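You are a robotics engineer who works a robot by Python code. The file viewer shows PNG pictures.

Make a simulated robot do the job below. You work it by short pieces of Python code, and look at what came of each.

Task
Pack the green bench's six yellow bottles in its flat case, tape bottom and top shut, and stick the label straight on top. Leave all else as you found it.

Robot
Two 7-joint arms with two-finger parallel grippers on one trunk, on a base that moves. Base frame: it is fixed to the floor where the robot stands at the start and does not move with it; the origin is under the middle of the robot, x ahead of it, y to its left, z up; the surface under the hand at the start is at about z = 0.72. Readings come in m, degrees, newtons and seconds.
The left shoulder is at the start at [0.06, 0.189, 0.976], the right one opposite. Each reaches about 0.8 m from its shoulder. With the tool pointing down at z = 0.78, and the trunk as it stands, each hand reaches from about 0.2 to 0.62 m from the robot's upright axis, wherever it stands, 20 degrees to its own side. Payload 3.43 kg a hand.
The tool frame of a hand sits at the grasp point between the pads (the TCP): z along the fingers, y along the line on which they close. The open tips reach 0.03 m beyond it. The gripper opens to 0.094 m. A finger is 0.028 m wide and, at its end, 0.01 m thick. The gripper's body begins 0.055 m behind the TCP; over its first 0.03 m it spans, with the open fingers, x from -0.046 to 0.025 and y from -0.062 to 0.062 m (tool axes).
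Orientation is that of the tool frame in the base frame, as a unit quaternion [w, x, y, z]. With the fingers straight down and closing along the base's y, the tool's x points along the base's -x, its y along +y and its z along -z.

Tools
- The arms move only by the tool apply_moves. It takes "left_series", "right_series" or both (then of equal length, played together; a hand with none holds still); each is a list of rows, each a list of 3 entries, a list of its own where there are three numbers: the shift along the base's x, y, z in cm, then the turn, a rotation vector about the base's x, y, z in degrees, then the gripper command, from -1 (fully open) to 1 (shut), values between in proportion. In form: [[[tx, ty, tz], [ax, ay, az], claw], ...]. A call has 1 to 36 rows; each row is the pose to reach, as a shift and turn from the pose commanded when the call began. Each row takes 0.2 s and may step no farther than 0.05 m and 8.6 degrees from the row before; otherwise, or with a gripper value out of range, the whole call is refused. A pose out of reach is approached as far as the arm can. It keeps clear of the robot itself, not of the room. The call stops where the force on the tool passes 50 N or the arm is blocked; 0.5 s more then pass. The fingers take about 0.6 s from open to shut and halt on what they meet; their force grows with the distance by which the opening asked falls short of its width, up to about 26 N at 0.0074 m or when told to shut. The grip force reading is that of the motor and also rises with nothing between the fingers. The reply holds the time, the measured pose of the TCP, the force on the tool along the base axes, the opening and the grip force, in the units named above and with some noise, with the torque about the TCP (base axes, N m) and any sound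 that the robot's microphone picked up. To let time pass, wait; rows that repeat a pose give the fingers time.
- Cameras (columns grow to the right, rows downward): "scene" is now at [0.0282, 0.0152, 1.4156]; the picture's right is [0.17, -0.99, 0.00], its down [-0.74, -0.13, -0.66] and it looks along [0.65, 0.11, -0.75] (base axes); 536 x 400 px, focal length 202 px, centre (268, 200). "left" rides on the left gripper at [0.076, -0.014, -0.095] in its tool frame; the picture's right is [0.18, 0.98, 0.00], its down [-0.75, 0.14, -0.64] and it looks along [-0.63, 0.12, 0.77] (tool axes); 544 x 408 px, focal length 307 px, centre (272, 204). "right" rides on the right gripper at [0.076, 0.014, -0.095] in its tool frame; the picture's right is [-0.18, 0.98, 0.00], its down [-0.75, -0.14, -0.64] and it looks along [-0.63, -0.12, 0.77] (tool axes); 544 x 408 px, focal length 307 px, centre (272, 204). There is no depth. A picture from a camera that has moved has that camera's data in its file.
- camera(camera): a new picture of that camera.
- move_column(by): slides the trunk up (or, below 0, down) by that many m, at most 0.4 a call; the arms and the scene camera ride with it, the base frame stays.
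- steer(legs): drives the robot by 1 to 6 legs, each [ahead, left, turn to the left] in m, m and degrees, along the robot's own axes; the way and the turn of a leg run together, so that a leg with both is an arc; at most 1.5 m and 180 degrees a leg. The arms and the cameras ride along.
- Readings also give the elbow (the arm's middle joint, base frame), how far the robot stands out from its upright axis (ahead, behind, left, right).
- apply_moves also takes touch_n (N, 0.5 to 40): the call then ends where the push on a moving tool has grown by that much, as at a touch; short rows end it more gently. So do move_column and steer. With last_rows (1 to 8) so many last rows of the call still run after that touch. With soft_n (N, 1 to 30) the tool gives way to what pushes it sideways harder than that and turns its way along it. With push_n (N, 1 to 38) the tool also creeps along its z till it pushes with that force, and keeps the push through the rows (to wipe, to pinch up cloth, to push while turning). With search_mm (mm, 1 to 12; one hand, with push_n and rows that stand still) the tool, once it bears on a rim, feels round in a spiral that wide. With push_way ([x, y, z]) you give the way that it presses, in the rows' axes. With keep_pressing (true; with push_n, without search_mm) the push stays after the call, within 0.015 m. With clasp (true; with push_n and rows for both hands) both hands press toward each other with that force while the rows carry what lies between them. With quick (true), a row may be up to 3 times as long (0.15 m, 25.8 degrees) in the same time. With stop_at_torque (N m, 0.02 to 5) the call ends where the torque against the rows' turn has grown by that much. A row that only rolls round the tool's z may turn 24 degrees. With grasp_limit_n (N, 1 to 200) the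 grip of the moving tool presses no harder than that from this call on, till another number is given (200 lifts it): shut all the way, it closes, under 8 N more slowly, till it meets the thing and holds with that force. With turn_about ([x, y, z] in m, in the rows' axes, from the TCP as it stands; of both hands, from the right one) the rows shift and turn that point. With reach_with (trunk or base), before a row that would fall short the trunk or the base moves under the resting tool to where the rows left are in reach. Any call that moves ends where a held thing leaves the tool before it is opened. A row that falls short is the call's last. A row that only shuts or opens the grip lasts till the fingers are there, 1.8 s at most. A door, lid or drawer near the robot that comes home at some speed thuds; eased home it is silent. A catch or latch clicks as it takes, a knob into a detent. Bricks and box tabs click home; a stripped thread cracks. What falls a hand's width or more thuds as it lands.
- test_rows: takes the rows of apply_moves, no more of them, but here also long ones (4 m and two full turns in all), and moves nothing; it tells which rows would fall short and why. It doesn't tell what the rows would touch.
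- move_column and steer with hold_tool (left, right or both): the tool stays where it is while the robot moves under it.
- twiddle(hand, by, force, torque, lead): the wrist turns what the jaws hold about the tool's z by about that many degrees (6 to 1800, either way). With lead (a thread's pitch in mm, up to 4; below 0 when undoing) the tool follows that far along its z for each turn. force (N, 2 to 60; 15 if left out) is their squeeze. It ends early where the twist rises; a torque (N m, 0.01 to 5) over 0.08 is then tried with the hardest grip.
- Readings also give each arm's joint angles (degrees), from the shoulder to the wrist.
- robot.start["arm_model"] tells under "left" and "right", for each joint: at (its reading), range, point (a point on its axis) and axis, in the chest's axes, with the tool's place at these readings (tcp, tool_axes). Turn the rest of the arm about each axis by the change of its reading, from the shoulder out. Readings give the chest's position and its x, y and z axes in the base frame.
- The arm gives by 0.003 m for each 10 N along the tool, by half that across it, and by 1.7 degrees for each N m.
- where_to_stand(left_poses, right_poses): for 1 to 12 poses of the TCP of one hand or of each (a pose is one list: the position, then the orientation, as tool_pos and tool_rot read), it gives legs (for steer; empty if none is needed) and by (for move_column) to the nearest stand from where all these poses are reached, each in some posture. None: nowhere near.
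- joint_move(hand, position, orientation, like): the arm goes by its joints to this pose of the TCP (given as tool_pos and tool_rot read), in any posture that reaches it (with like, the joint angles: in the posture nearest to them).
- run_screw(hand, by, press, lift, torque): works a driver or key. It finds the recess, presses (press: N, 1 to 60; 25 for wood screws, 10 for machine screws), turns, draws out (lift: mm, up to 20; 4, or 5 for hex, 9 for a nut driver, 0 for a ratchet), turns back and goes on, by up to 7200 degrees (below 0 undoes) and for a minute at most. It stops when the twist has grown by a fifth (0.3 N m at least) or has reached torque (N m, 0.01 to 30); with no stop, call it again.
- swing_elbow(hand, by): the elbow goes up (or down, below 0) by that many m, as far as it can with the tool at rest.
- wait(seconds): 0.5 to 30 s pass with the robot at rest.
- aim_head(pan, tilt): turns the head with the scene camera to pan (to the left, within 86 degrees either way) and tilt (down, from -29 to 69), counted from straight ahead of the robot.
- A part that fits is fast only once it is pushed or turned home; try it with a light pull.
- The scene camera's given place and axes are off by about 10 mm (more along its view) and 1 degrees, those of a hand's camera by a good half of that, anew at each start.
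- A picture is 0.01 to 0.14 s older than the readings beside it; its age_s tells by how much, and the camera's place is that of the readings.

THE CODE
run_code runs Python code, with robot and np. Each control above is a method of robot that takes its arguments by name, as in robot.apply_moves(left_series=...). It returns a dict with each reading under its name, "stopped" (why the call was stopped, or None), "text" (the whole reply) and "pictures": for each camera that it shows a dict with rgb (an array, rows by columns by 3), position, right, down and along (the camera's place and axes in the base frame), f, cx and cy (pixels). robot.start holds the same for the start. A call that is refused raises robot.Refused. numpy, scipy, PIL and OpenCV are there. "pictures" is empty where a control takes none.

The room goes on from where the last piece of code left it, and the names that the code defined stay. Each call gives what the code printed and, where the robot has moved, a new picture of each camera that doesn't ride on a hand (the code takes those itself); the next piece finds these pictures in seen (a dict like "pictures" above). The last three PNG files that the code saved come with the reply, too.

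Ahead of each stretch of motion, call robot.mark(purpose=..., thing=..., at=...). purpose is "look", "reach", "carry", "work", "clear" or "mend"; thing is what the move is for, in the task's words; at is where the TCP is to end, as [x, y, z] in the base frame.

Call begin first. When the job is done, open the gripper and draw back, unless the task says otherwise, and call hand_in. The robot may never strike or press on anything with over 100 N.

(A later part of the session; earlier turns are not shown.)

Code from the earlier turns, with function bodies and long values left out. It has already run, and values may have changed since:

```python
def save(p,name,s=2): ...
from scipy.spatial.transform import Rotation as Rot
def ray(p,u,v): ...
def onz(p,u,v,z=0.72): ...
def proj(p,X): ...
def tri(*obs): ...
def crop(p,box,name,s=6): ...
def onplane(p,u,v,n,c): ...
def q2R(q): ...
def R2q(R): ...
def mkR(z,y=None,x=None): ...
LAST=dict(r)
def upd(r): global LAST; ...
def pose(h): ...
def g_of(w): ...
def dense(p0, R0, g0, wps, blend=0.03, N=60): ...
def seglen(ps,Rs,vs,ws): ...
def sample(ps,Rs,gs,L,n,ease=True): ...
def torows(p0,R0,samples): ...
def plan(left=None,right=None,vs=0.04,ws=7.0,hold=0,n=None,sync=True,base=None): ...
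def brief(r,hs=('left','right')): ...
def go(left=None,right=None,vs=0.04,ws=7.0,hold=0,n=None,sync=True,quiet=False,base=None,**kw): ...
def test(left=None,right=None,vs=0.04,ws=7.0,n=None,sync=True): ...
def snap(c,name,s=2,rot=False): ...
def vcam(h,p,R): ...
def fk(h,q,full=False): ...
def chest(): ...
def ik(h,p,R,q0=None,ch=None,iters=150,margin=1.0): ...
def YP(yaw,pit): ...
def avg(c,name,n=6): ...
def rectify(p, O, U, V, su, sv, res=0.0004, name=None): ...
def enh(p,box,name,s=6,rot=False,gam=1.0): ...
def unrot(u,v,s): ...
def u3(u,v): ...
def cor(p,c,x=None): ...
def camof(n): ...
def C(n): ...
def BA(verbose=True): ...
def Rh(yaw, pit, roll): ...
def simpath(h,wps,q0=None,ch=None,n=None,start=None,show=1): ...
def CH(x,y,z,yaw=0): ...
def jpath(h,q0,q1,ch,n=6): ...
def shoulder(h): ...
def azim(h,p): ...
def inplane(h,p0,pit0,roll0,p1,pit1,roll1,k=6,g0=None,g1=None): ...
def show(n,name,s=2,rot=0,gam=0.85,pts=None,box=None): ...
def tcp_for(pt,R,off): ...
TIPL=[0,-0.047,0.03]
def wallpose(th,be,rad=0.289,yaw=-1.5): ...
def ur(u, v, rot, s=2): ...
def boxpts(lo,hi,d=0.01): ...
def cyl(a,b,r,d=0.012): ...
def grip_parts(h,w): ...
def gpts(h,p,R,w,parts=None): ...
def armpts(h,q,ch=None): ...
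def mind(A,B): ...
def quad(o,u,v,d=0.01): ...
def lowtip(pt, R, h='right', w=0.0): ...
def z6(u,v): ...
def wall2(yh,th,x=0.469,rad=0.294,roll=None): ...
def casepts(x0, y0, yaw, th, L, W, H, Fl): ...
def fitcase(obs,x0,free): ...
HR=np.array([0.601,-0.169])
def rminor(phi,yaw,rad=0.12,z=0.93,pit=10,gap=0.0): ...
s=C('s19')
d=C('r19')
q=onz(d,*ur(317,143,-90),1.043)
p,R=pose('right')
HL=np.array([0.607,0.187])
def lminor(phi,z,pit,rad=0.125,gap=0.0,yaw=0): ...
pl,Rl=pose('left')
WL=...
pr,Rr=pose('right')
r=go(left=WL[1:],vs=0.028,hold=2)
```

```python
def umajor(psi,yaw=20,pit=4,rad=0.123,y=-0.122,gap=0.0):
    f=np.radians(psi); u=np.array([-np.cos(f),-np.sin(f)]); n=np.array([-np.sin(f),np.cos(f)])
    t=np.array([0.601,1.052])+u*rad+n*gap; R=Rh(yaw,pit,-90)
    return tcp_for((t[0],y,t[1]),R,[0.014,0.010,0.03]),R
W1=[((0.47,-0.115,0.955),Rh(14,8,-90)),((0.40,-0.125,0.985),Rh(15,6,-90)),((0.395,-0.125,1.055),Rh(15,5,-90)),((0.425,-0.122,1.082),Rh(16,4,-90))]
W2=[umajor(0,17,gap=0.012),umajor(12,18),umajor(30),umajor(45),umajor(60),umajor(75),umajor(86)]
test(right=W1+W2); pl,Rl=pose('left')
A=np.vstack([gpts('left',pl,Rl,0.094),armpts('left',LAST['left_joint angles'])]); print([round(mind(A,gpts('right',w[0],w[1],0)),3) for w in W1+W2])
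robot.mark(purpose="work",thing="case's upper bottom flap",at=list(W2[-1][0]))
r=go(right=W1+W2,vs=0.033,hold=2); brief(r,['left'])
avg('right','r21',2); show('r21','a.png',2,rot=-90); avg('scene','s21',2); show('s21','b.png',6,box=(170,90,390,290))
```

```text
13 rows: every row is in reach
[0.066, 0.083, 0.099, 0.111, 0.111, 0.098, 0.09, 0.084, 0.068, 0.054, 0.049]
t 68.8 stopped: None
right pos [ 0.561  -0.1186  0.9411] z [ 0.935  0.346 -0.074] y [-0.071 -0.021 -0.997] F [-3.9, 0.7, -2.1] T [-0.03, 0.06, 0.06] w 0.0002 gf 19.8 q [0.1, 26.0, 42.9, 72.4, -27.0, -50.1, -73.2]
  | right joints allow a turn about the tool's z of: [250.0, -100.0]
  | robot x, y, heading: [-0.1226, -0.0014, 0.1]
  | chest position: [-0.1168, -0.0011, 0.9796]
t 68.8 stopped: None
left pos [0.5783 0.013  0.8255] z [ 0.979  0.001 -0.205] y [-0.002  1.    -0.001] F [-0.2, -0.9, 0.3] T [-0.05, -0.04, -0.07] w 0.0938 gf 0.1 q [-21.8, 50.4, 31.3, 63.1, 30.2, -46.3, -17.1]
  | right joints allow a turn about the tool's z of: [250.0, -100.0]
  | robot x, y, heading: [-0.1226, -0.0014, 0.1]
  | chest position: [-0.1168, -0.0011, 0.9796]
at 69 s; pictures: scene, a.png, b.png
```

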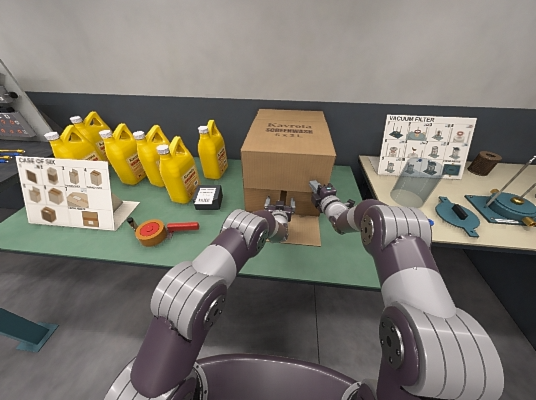

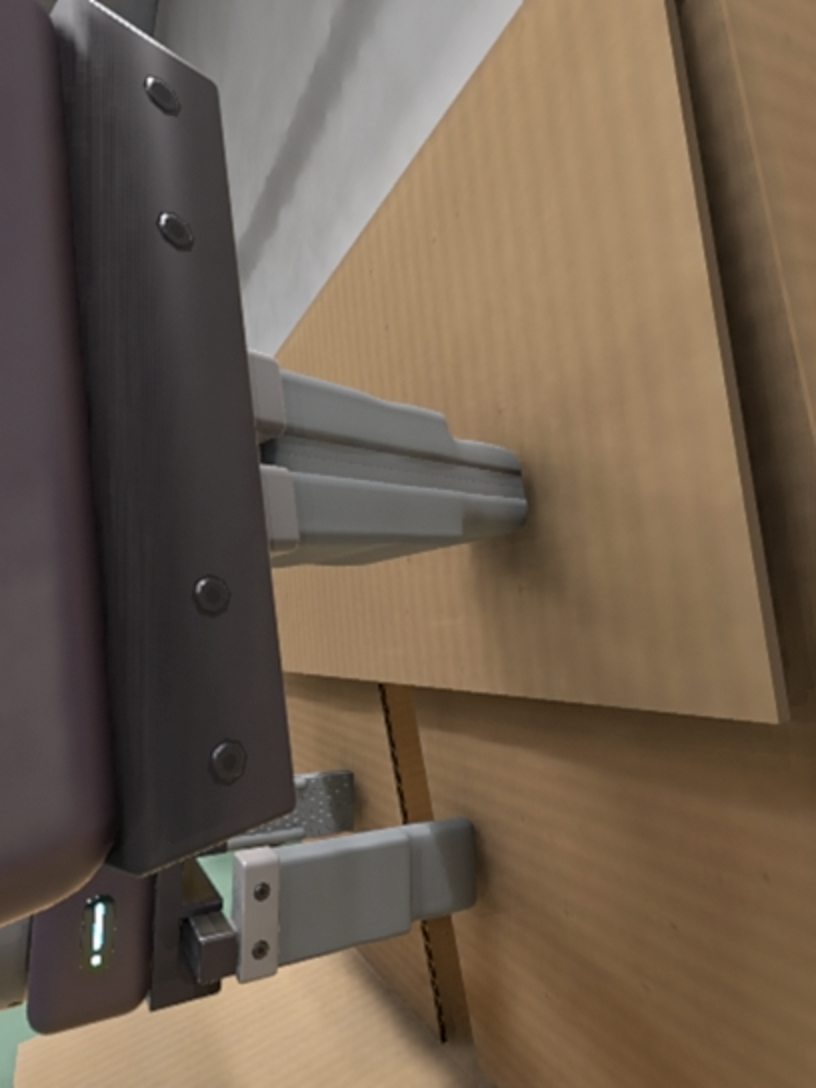

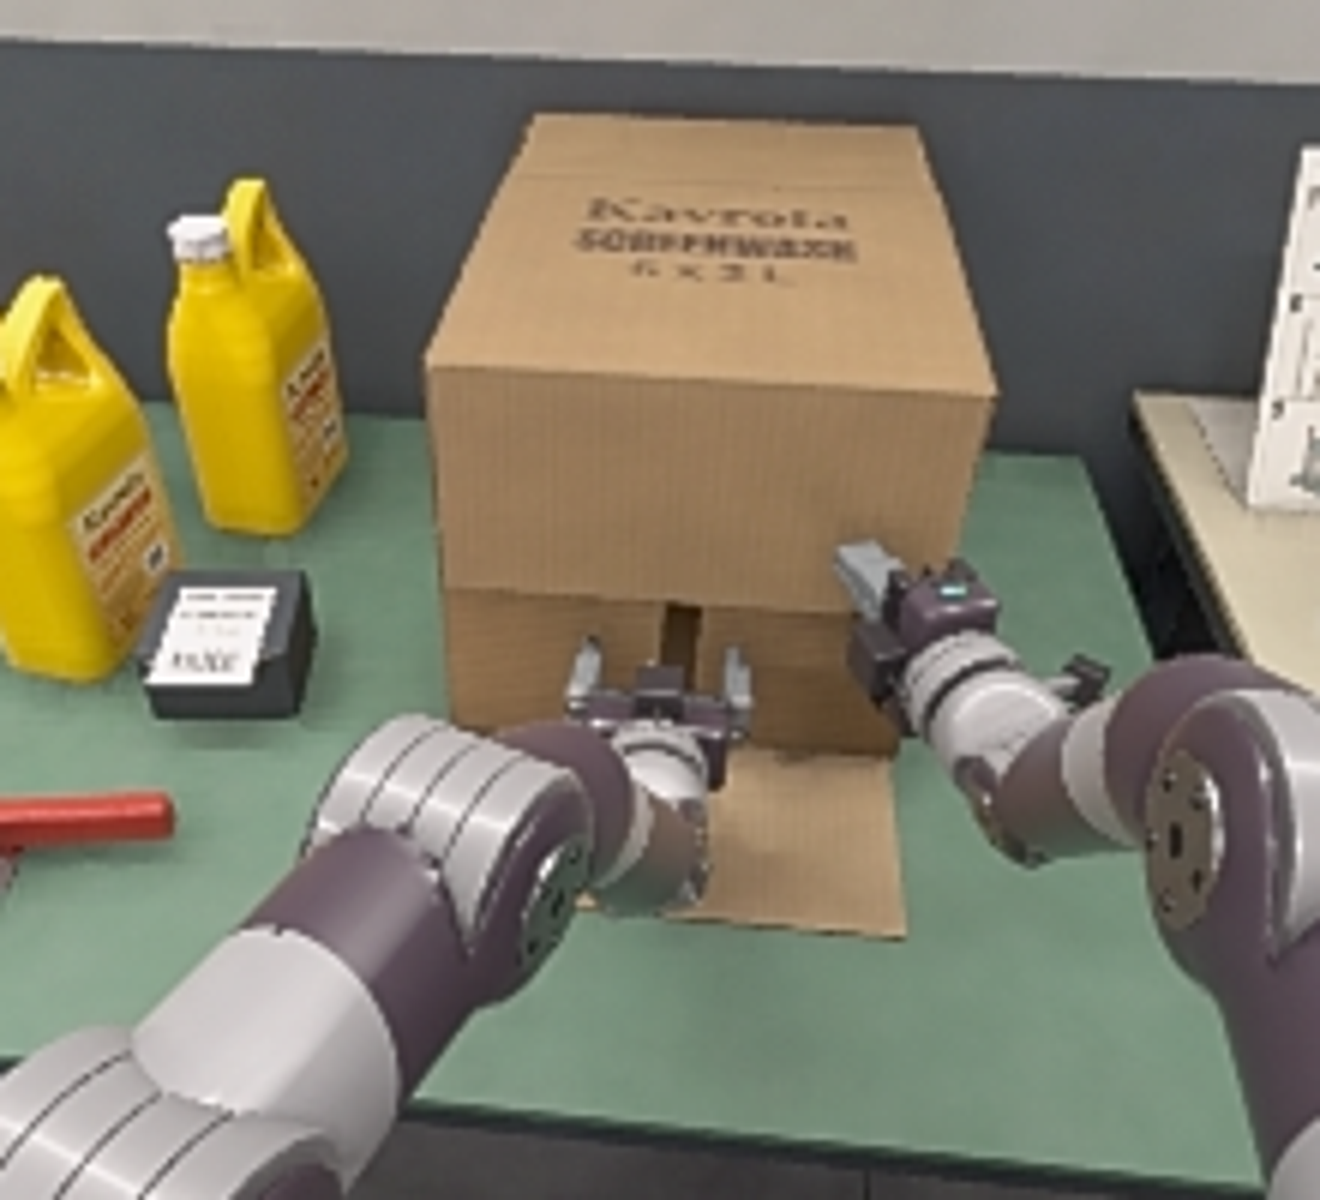

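```python
s=C('s21'); e1=onz(s,*z6(905,938),0.722); e2=onz(C('s19'),*z6(411,897),0.722); print(e1,e2)
pl,Rl=pose('left')
p1=np.array([0.47,0.055,0.84]); p2=np.array([0.412,0.09,0.785])
WL=[((0.53,0.03,0.835),Rh(-8,14,0),-0.8),(p1,Rh(azim('left',p1),20,0),-0.4)]+inplane('left',p1,20,0,p2,75,-8,6,-0.4,1)+[((0.415,0.09,0.762),Rh(0,90,0),1)]
test(left=WL)
robot.mark(purpose="reach",thing="case's lower bottom flap",at=[0.42,0.09,0.751])
r=go(left=WL); brief(r,['right'])
avg('left','l22',2); show('l22','a.png',2,rot=180)
```

```text
[ 0.4415 -0.1649  0.722 ] [0.4417 0.1821 0.722 ]
14 rows: every row is in reach
t 72.1 stopped: None
left pos [0.4154 0.0918 0.7617] z [-0.008 -0.006 -1.   ] y [-0.004  1.    -0.006] F [0.2, -0.3, -0.2] T [0.02, 0.03, 0.0] w 0.0 gf 19.2 q [-11.4, 43.7, 19.9, 71.4, 0.4, 45.3, 11.3]
  | left joints allow a turn about the tool's z of: [180.0, -160.0]
  | robot x, y, heading: [-0.1227, -0.0014, 0.1]
  | chest position: [-0.1165, -0.001, 0.9796]
t 72.1 stopped: None
right pos [ 0.5614 -0.1189  0.9415] z [ 0.936  0.344 -0.074] y [-0.071 -0.021 -0.997] F [-3.2, 0.7, -1.1] T [-0.03, 0.03, -0.04] w 0.0002 gf 20.1 q [0.1, 26.0, 42.9, 72.5, -26.8, -50.0, -73.3]
  | left joints allow a turn about the tool's z of: [180.0, -160.0]
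  | robot x, y, heading: [-0.1227, -0.0014, 0.1]
  | chest position: [-0.1165, -0.001, 0.9796]
at 72 s; pictures: scene, a.png
```

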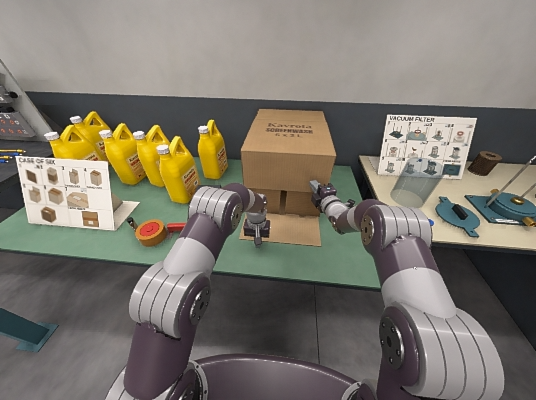

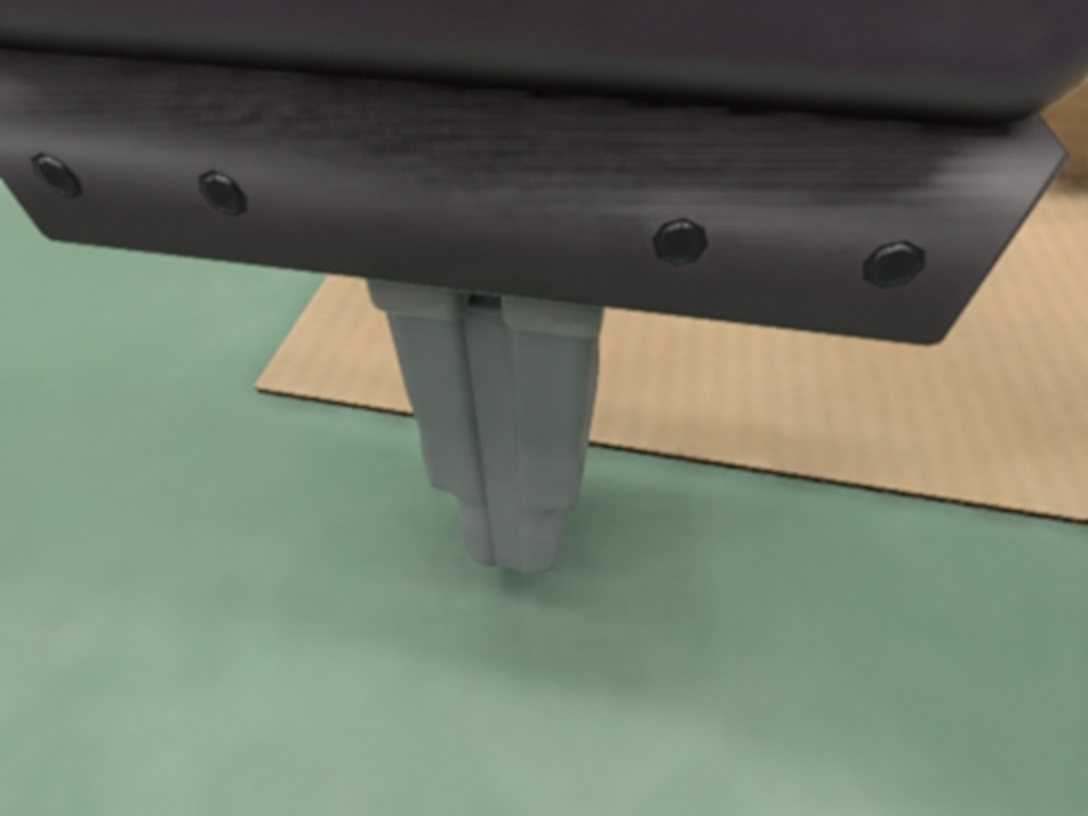

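```python
c=C('l22'); print([onz(c,*ur(u,v,180),0.7235) for u,v in [(256,386),(600,441),(1080,516)]])
Rd=Rh(0,89.5,0)
r=go(left=[((0.422,0.09,0.752),Rd),((0.422,0.09,0.745),Rd)],vs=0.004,touch_n=3)
pl,Rl=pose('left')
```

```text
[array([0.4455, 0.1782, 0.7235]), array([0.4443, 0.0766, 0.7235]), array([ 0.4433, -0.0439,  0.7235])]
t 73.7 stopped: stopped in row 5 (left hand): the force on the tool changed by as much as was asked; the commanded pose now lies on the row's line, as far along as the tool got
left pos [0.4233 0.0908 0.7508] z [ 0.01   0.006 -1.   ] y [0.004 1.    0.006] F [-1.1, -0.2, -0.6] T [0.02, 0.0, 0.0] w 0.0 gf 19.8 q [-11.8, 45.6, 20.0, 70.0, -0.6, 43.7, 12.1]
  | left joints allow a turn about the tool's z of: [180.0, -160.0]
  | robot x, y, heading: [-0.1227, -0.0014, 0.1]
  | chest position: [-0.1167, -0.0009, 0.9796]
  | stopped in row 5 (left hand): the force on the tool changed by as much as was asked; the commanded pose now lies on the row's line, as far along as the tool got
at 74 s; pictures: scene
```

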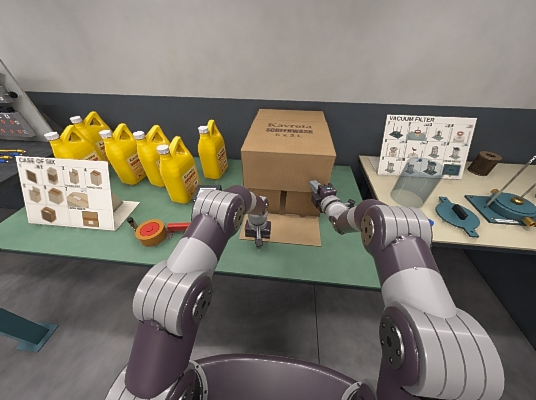

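```python
robot.mark(purpose="work",thing="case's lower bottom flap",at=[0.436,0.09,0.785])
r=go(left=[(pl+[0.016,0,0.0002],Rl)],vs=0.004,touch_n=7); brief(r,['right'])
pl,Rl=pose('left')
wp=[(pl+[0.0005+0.162*(1-np.cos(a)),0,0.162*np.sin(a)],Rl) for a in np.radians([4,8,12])]
if r['stopped']:
    r=go(left=wp,vs=0.006,push_n=6,push_way=[1,0,0],hold=1); brief(r,['right'])
avg('left','l23',2); show('l23','a.png',2,rot=180)
```

```text
t 75.2 stopped: stopped in row 5 (left hand): the force on the tool changed by as much as was asked; the commanded pose now lies on the row's line, as far along as the tool got
left pos [0.4314 0.0892 0.7512] z [ 0.01   0.006 -1.   ] y [0.004 1.    0.006] F [0.2, -0.1, -0.3] T [-0.01, 0.02, -0.01] w 0.0 gf 20.4 q [-11.6, 47.7, 18.7, 67.3, -0.6, 45.5, 11.8]
  | left joints allow a turn about the tool's z of: [180.0, -160.0]
  | robot x, y, heading: [-0.1226, -0.0014, 0.1]
  | chest position: [-0.1166, -0.0009, 0.9796]
  | stopped in row 5 (left hand): the force on the tool changed by as much as was asked; the commanded pose now lies on the row's line, as far along as the tool got
t 75.2 stopped: stopped in row 5 (left hand): the force on the tool changed by as much as was asked; the commanded pose now lies on the row's line, as far along as the tool got
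right pos [ 0.5605 -0.1198  0.9427] z [ 0.935  0.346 -0.072] y [-0.069 -0.021 -0.997] F [-3.8, 1.6, 0.1] T [-0.01, 0.03, 0.02] w 0.0002 gf 19.6 q [0.1, 26.0, 42.9, 72.4, -26.9, -50.2, -73.3]
  | left joints allow a turn about the tool's z of: [180.0, -160.0]
  | robot x, y, heading: [-0.1226, -0.0014, 0.1]
  | chest position: [-0.1166, -0.0009, 0.9796]
  | stopped in row 5 (left hand): the force on the tool changed by as much as was asked; the commanded pose now lies on the row's line, as far along as the tool got
t 77.2 stopped: None
left pos [0.4447 0.0906 0.7832] z [ 0.01   0.006 -1.   ] y [0.004 1.    0.006] F [-0.4, 0.4, 0.9] T [-0.03, 0.04, 0.03] w 0.0 gf 20.0 q [-11.3, 47.3, 15.8, 64.9, -0.5, 51.3, 11.4]
  | left joints allow a turn about the tool's z of: [180.0, -160.0]
  | robot x, y, heading: [-0.1226, -0.0014, 0.1]
  | chest position: [-0.1166, -0.0009, 0.9796]
t 77.2 stopped: None
right pos [ 0.5603 -0.1198  0.9427] z [ 0.935  0.346 -0.072] y [-0.069 -0.021 -0.997] F [-3.3, 0.7, -0.3] T [0.04, 0.03, 0.03] w 0.0002 gf 20.0 q [0.1, 25.9, 42.9, 72.5, -26.9, -50.3, -73.3]
  | left joints allow a turn about the tool's z of: [180.0, -160.0]
  | robot x, y, heading: [-0.1226, -0.0014, 0.1]
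  | chest position: [-0.1166, -0.0009, 0.9796]
at 77 s; pictures: scene, a.png
```

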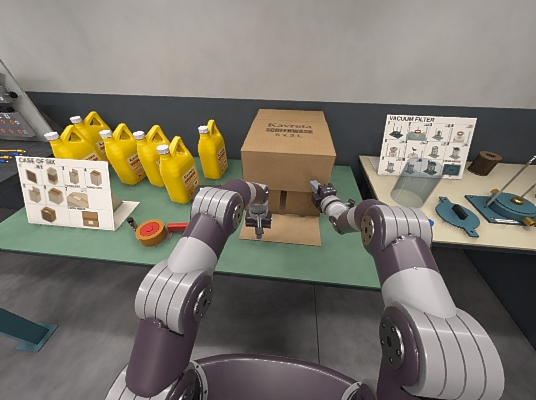

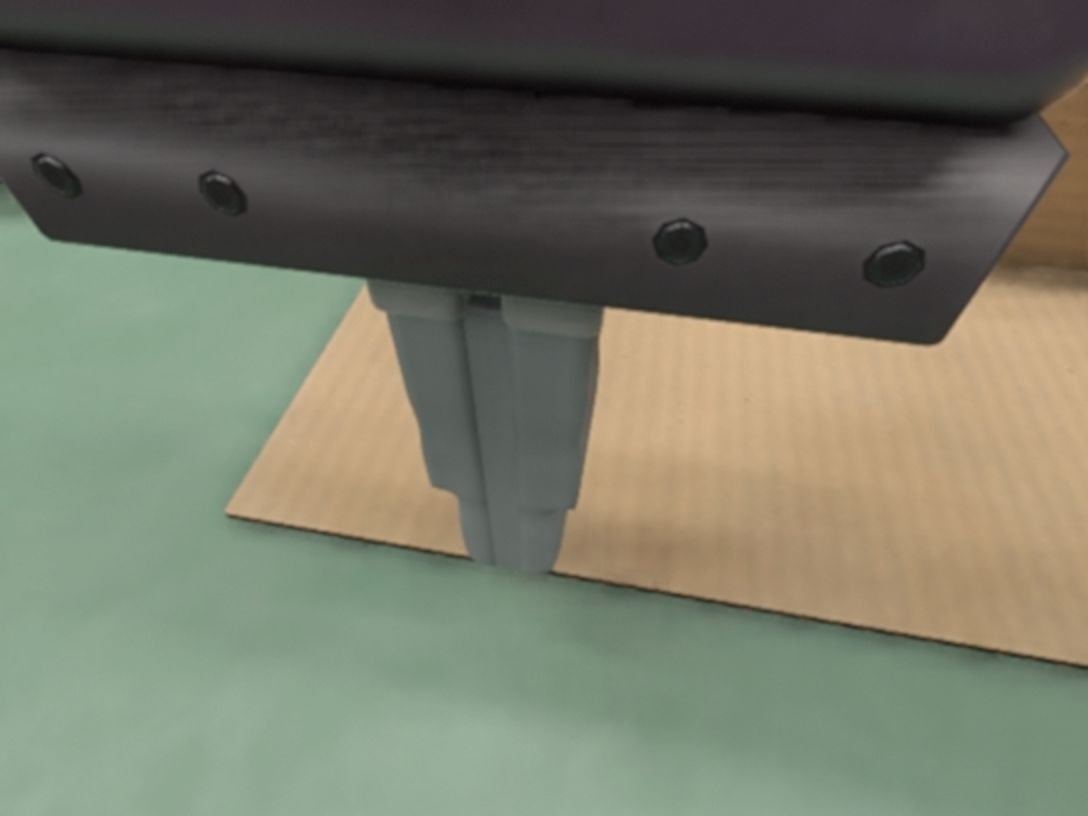

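```python
robot.mark(purpose="mend",thing="case's lower bottom flap",at=[0.434,0.09,0.751])
r=go(left=[((0.427,0.09,0.765),Rd),((0.427,0.09,0.7512),Rd)],vs=0.012,hold=1)
pl,Rl=pose('left')
r=go(left=[((0.4342,0.09,min(pl[2],0.7512)-0.0002),Rl)],n=2,hold=2)
```

```text
t 78.4 stopped: None
left pos [0.4249 0.0888 0.7519] z [ 0.014  0.008 -1.   ] y [0.002 1.    0.008] F [0.0, 0.1, -0.3] T [0.01, 0.01, 0.01] w 0.0 gf 20.9 q [-11.7, 46.3, 19.5, 68.8, -0.6, 44.6, 12.0]
  | left joints allow a turn about the tool's z of: [180.0, -160.0]
  | robot x, y, heading: [-0.1227, -0.0014, 0.1]
  | chest position: [-0.1167, -0.0009, 0.9796]
t 79.3 stopped: None
left pos [0.4336 0.0915 0.7496] z [ 0.002  0.004 -1.   ] y [0.004 1.    0.004] F [-8.9, -0.1, 1.9] T [-0.03, 0.23, -0.02] w 0.0 gf 19.9 q [-11.4, 48.6, 18.2, 66.3, -0.4, 46.8, 11.5]
  | left joints allow a turn about the tool's z of: [180.0, -160.0]
  | robot x, y, heading: [-0.1228, -0.0014, 0.1]
  | chest position: [-0.1187, 0.0004, 0.9798]
at 79 s; pictures: scene
```

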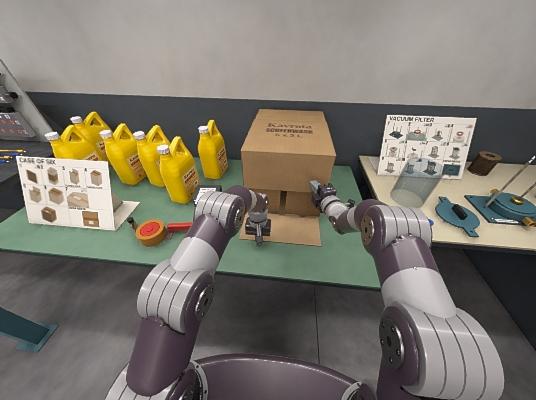

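```python
pl,Rl=pose('left')
robot.mark(purpose="work",thing="case's lower bottom flap",at=list(pl+[0.004,0,0.034]))
wp=[(pl+[0.0005+0.162*(1-np.cos(a)),0,0.162*np.sin(a)],Rl) for a in np.radians([3,6,9,12])]
r=go(left=wp,vs=0.007,hold=1); brief(r,['right'])
avg('left','l23',2); show('l23','a.png',2,rot=180)
```

```text
t 80.6 stopped: None
left pos [0.4398 0.0913 0.7835] z [ 0.014  0.004 -1.   ] y [0.006 1.    0.004] F [0.5, -0.2, 0.4] T [0.0, -0.02, 0.03] w 0.0 gf 20.0 q [-11.4, 46.0, 16.5, 66.2, -0.6, 50.4, 11.5]
  | left joints allow a turn about the tool's z of: [180.0, -160.0]
  | robot x, y, heading: [-0.1226, -0.0014, 0.1]
  | chest position: [-0.118, 0.0006, 0.9784]
t 80.6 stopped: None
right pos [ 0.5608 -0.1185  0.942 ] z [ 0.935  0.346 -0.072] y [-0.069 -0.021 -0.997] F [-3.2, 1.5, 0.7] T [0.03, 0.03, 0.05] w 0.0002 gf 19.8 q [0.1, 26.0, 42.9, 72.4, -26.9, -50.2, -73.3]
  | left joints allow a turn about the tool's z of: [180.0, -160.0]
  | robot x, y, heading: [-0.1226, -0.0014, 0.1]
  | chest position: [-0.118, 0.0006, 0.9784]
at 81 s; pictures: scene, a.png
```

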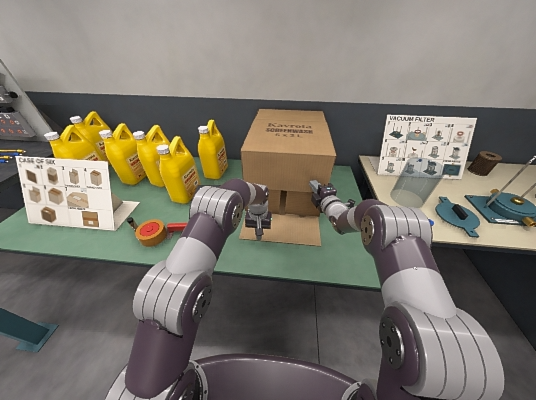

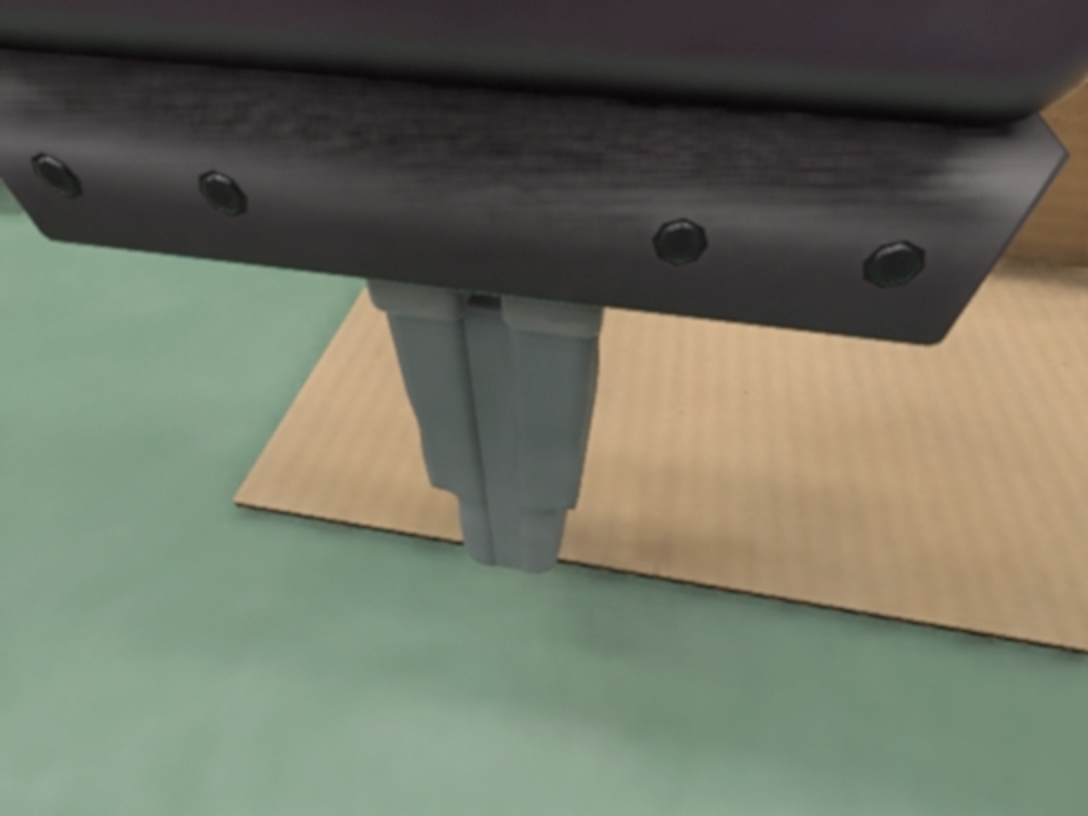

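```python
c=C('l23'); print([onplane(c,*ur(u,v,180),[1,0,0],0.4455) for u,v in [(235,499),(600,565),(1080,648)]])
Rp=Rh(0,82,90)
WL=[(tcp_for((0.432,0.09,0.765),Rh(0,86,45),[0,-0.03,0.03]),Rh(0,86,45),-0.3),(tcp_for((0.434,0.09,0.745),Rp,TIPL),Rp,-1),(tcp_for((0.436,0.09,0.728),Rp,TIPL),Rp,-1)]
test(left=WL)
robot.mark(purpose="mend",thing="case's lower bottom flap",at=list(WL[-1][0]))
r=go(left=WL,vs=0.02,ws=7.2)
r=go(left=[(tcp_for((0.438,0.09,0.717),Rp,TIPL),Rp)],vs=0.003,touch_n=3)
pl,Rl=pose('left'); print(pl+Rl.apply(TIPL))
avg('left','l24',2); show('l24','a.png',2,rot=90)
```

```text
[array([0.4455, 0.1763, 0.7285]), array([0.4455, 0.0711, 0.7245]), array([ 0.4455, -0.0503,  0.7218])]
14 rows: every row is in reach
t 83.8 stopped: None
left pos [0.4785 0.0892 0.7652] z [ 0.136  0.    -0.991] y [0.991 0.006 0.136] F [1.0, 0.3, 0.1] T [-0.02, -0.01, -0.02] w 0.0941 gf 0.1 q [-11.1, 51.0, 16.1, 61.1, -2.3, 44.1, -77.1]
  | left joints allow a turn about the tool's z of: [90.0, -250.0]
  | robot x, y, heading: [-0.1227, -0.0014, 0.1]
  | chest position: [-0.1179, 0.0006, 0.9784]
t 85.3 stopped: stopped in row 5 (left hand): the force on the tool changed by as much as was asked; the commanded pose now lies on the row's line, as far along as the tool got
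left pos [0.4798 0.0889 0.7584] z [ 0.136  0.    -0.991] y [0.991 0.006 0.136] F [0.4, -0.4, 0.3] T [0.0, -0.02, 0.0] w 0.0941 gf 0.1 q [-11.0, 52.0, 16.2, 60.5, -2.3, 43.5, -77.1]
  | left joints allow a turn about the tool's z of: [90.0, -250.0]
  | robot x, y, heading: [-0.1227, -0.0014, 0.1]
  | chest position: [-0.118, 0.0006, 0.9784]
  | stopped in row 5 (left hand): the force on the tool changed by as much as was asked; the commanded pose now lies on the row's line, as far along as the tool got
[0.4373 0.0886 0.7223]
at 85 s; pictures: scene, a.png
```

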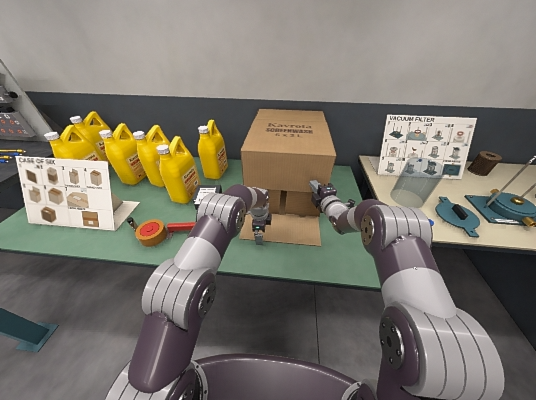

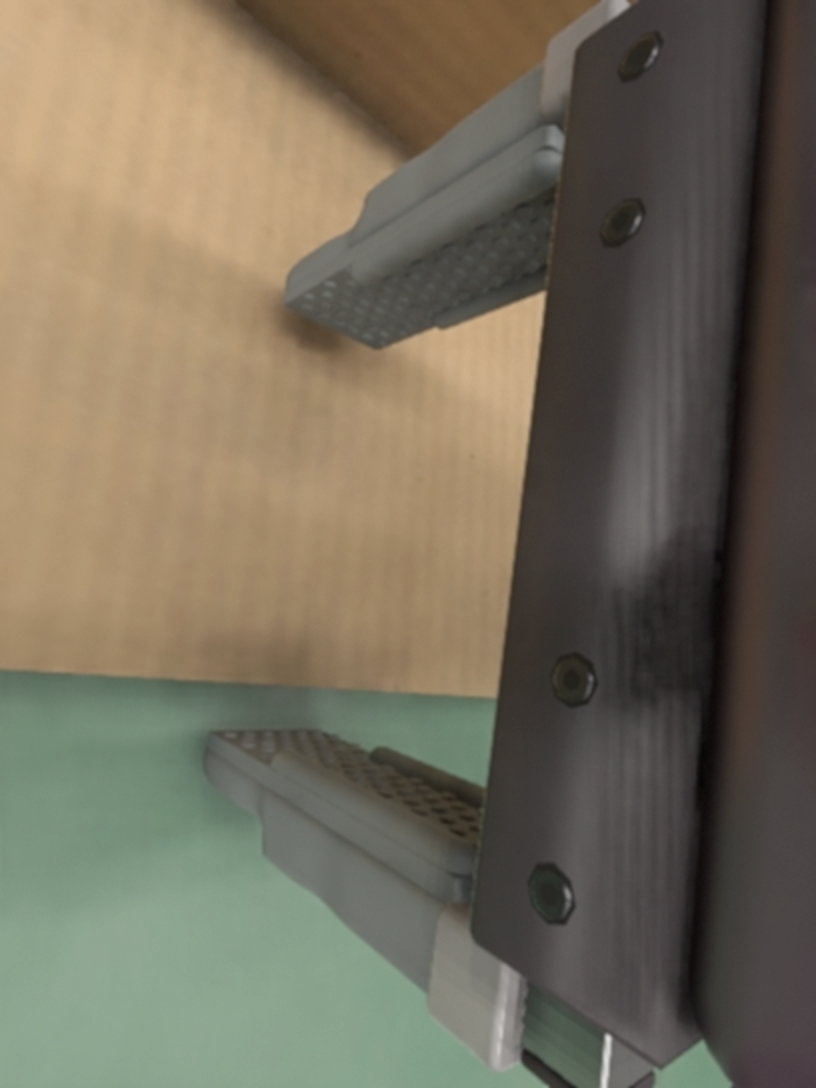

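```python
robot.mark(purpose="work",thing="case's lower bottom flap",at=list(tcp_for((0.452,0.09,0.735),Rp,TIPL)))
r=go(left=[(tcp_for((0.4498,0.089,0.7218),Rp,TIPL),Rp)],n=3,hold=2)
pl,Rl=pose('left'); t0=pl+Rl.apply(TIPL); print(t0)
Rq=Rot.from_euler('y',-5,degrees=True)*Rl
r=go(left=[(tcp_for(t0+[0.0015,0,0.011],Rq,TIPL),Rq)],n=4,hold=2)
pl,Rl=pose('left'); print(pl+Rl.apply(TIPL))
avg('left','l25',2); show('l25','a.png',2,rot=90)
```

```text
t 86.4 stopped: None
left pos [0.4883 0.0896 0.757 ] z [ 0.128  0.001 -0.992] y [ 0.992 -0.004  0.128] F [-7.9, -1.1, 1.5] T [-0.04, 0.35, -0.02] w 0.0941 gf 0.1 q [-10.7, 55.4, 14.1, 56.7, -1.9, 46.5, -78.3]
  | left joints allow a turn about the tool's z of: [90.0, -250.0]
  | robot x, y, heading: [-0.1228, -0.0014, 0.1]
  | chest position: [-0.1176, -0.0012, 0.9794]
[0.4455 0.0898 0.7212]
t 87.7 stopped: None
left pos [0.4873 0.091  0.7693] z [ 0.209  0.003 -0.978] y [ 0.978 -0.007  0.209] F [-8.4, -0.6, -1.0] T [-0.03, 0.31, 0.03] w 0.0941 gf 0.2 q [-11.2, 49.0, 17.5, 62.7, -4.1, 38.9, -76.2]
  | left joints allow a turn about the tool's z of: [90.0, -240.0]
  | robot x, y, heading: [-0.1226, -0.0014, 0.1]
  | chest position: [-0.1173, -0.0012, 0.9794]
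[0.4476 0.0915 0.7301]
at 88 s; pictures: scene, a.png
```

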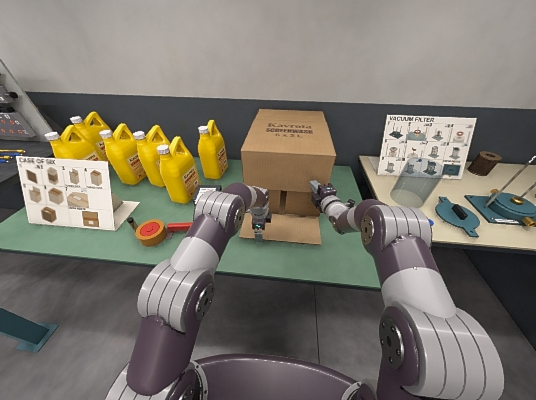

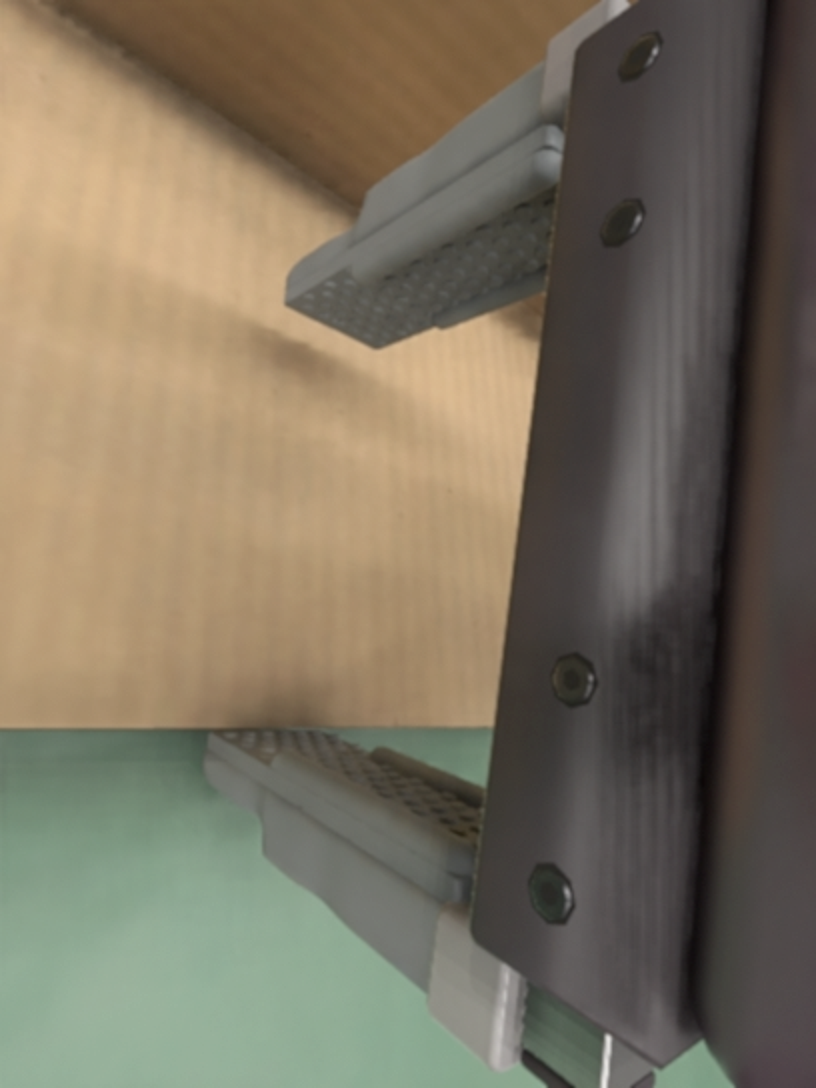

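```python
HF=np.array([0.6075,0.7225])
def lmajor(gam,pit,rad,y=0.09,yaw=None,gap=0.0):
    f=np.radians(gam); t=HF+rad*np.array([-np.cos(f),np.sin(f)])+gap*np.array([-np.sin(f),-np.cos(f)])
    if yaw is None: yaw=0
    R=Rh(yaw,pit,90); return tcp_for((t[0],y,t[1]),R,TIPL),R
r=go(left=[lmajor(8,70,0.1598),lmajor(14,62,0.1595),lmajor(20,54,0.159)],vs=0.007,ws=3.5,hold=2)
pl,Rl=pose('left'); print(pl+Rl.apply(TIPL))
avg('left','l26',2); show('l26','a.png',2,rot=90); show('l26','b.png',8,rot=90,box=(130,60,230,200))
```

```text
t 90.0 stopped: None
left pos [0.482  0.0898 0.8313] z [ 0.6   -0.002 -0.8  ] y [ 0.8   -0.001  0.6  ] F [0.3, -0.6, 0.6] T [-0.01, -0.04, 0.02] w 0.0941 gf 0.1 q [-13.4, 20.4, 44.0, 71.3, -44.0, 11.3, -35.8]
  | left joints allow a turn about the tool's z of: [180.0, -240.0]
  | robot x, y, heading: [-0.1226, -0.0014, 0.1]
  | chest position: [-0.1174, -0.0008, 0.98]
[0.4624 0.0898 0.7791]
at 90 s; pictures: scene, a.png, b.png
```

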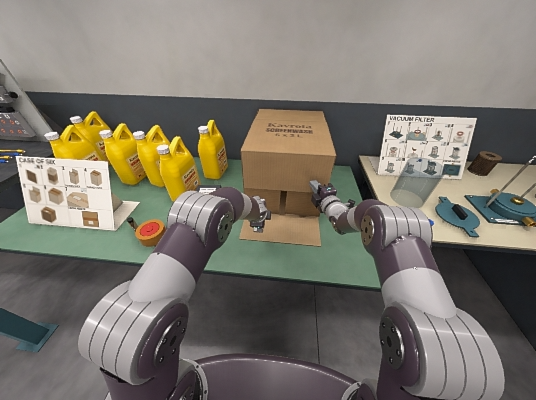

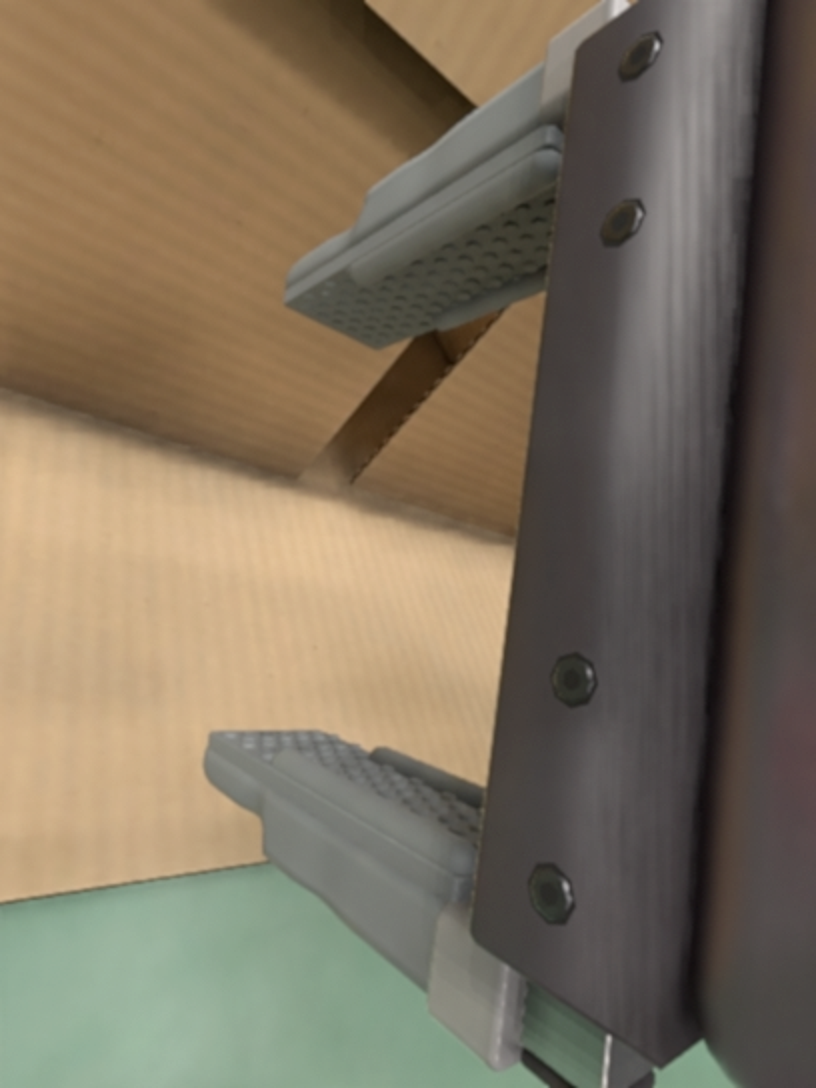

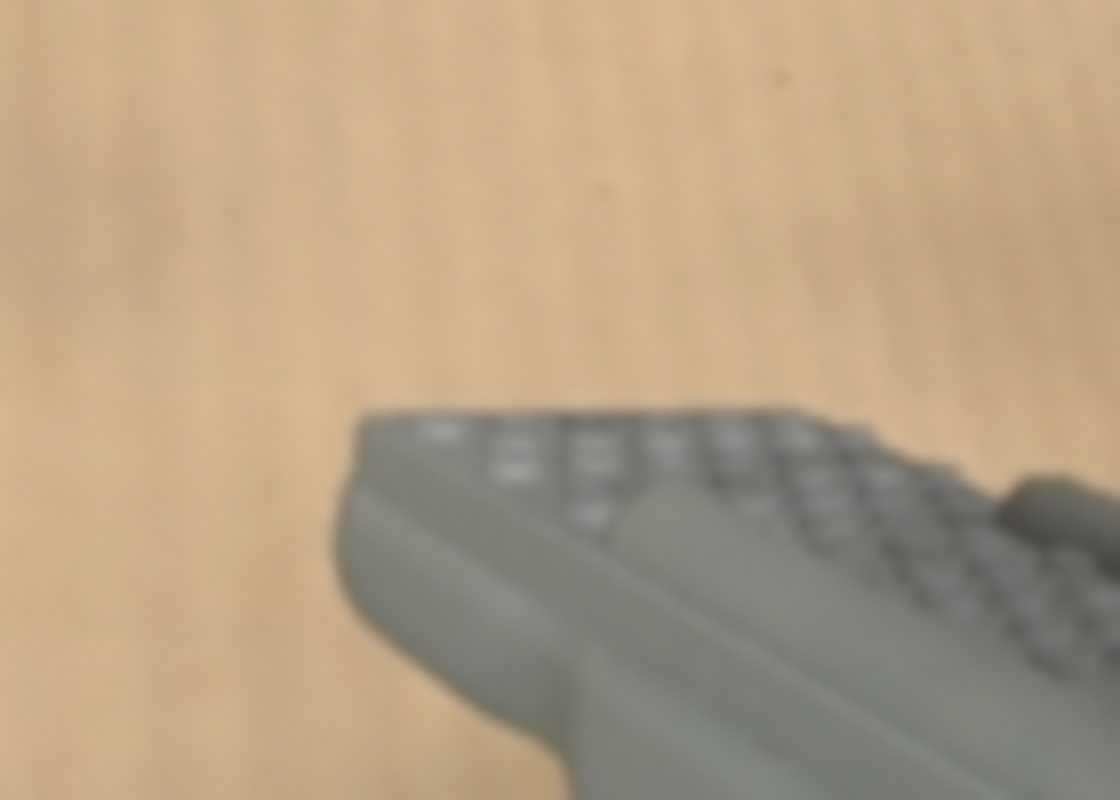

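```python
TIPR=[0,0.047,0.03]   # right hand, roll -90: the lower finger
Rp=Rh(0,82,90); Rr=Rh(0,35,-90)
robot.mark(purpose="mend",thing="case's lower bottom flap",at=list(tcp_for((0.439,0.09,0.7225),Rp,TIPL)))
r=go(left=[(tcp_for((0.438,0.09,0.755),Rh(-3,68,90),TIPL),Rh(-3,68,90)),(tcp_for((0.438,0.09,0.7245),Rp,TIPL),Rp)],vs=0.02,ws=6)
WR=[((0.50,-0.125,0.945),Rh(14,5,-90),1),((0.43,-0.128,0.94),Rh(9,10,-90),0.6),((0.415,-0.128,0.86),Rh(4,24,-90),-0.5),(tcp_for((0.433,-0.125,0.745),Rr,TIPR),Rr,-1),(tcp_for((0.438,-0.125,0.7325),Rr,TIPR),Rr,-1)]
test(right=WR)
r=go(right=WR,vs=0.03,hold=1); brief(r,['left'])
for h,T in (('left',TIPL),('right',TIPR)):
    p,R=pose(h); print(h,p+R.apply(T))
avg('right','r27',2); show('r27','a.png',2,rot=-90); avg('scene','s27',2); show('s27','b.png',6,box=(170,90,390,290))
```

```text
t 91.6 stopped: None
left pos [0.4785 0.0893 0.7594] z [ 0.141 -0.005 -0.99 ] y [0.99  0.005 0.141] F [-0.7, -0.2, 0.8] T [-0.01, -0.01, 0.0] w 0.0941 gf 0.0 q [-11.0, 53.2, 12.0, 64.3, -2.0, 42.4, -77.4]
  | left joints allow a turn about the tool's z of: [90.0, -250.0]
  | robot x, y, heading: [-0.1227, -0.0014, 0.1]
  | chest position: [-0.1173, -0.0008, 0.98]
8 rows: every row is in reach
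t 94.2 stopped: None
right pos [ 0.4395 -0.1253  0.7872] z [ 0.82  -0.004 -0.572] y [-0.572 -0.005 -0.82 ] F [-0.2, 0.0, 0.2] T [0.0, 0.02, 0.0] w 0.0939 gf 0.1 q [-11.0, 19.1, 51.5, 90.1, 15.8, -36.3, -96.7]
  | right joints allow a turn about the tool's z of: [280.0, -70.0]
  | robot x, y, heading: [-0.1227, -0.0014, 0.1]
  | chest position: [-0.117, -0.0008, 0.98]
t 94.2 stopped: None
left pos [0.4789 0.0892 0.7597] z [ 0.142 -0.004 -0.99 ] y [0.99  0.005 0.142] F [0.0, 0.4, 0.4] T [0.0, 0.01, 0.0] w 0.0941 gf 0.1 q [-11.0, 53.2, 12.0, 64.3, -2.0, 42.3, -77.3]
  | right joints allow a turn about the tool's z of: [280.0, -70.0]
  | robot x, y, heading: [-0.1227, -0.0014, 0.1]
  | chest position: [-0.117, -0.0008, 0.98]
left [0.4367 0.0889 0.7233]
right [ 0.4372 -0.1257  0.7315]
at 94 s; pictures: scene, a.png, b.png
```

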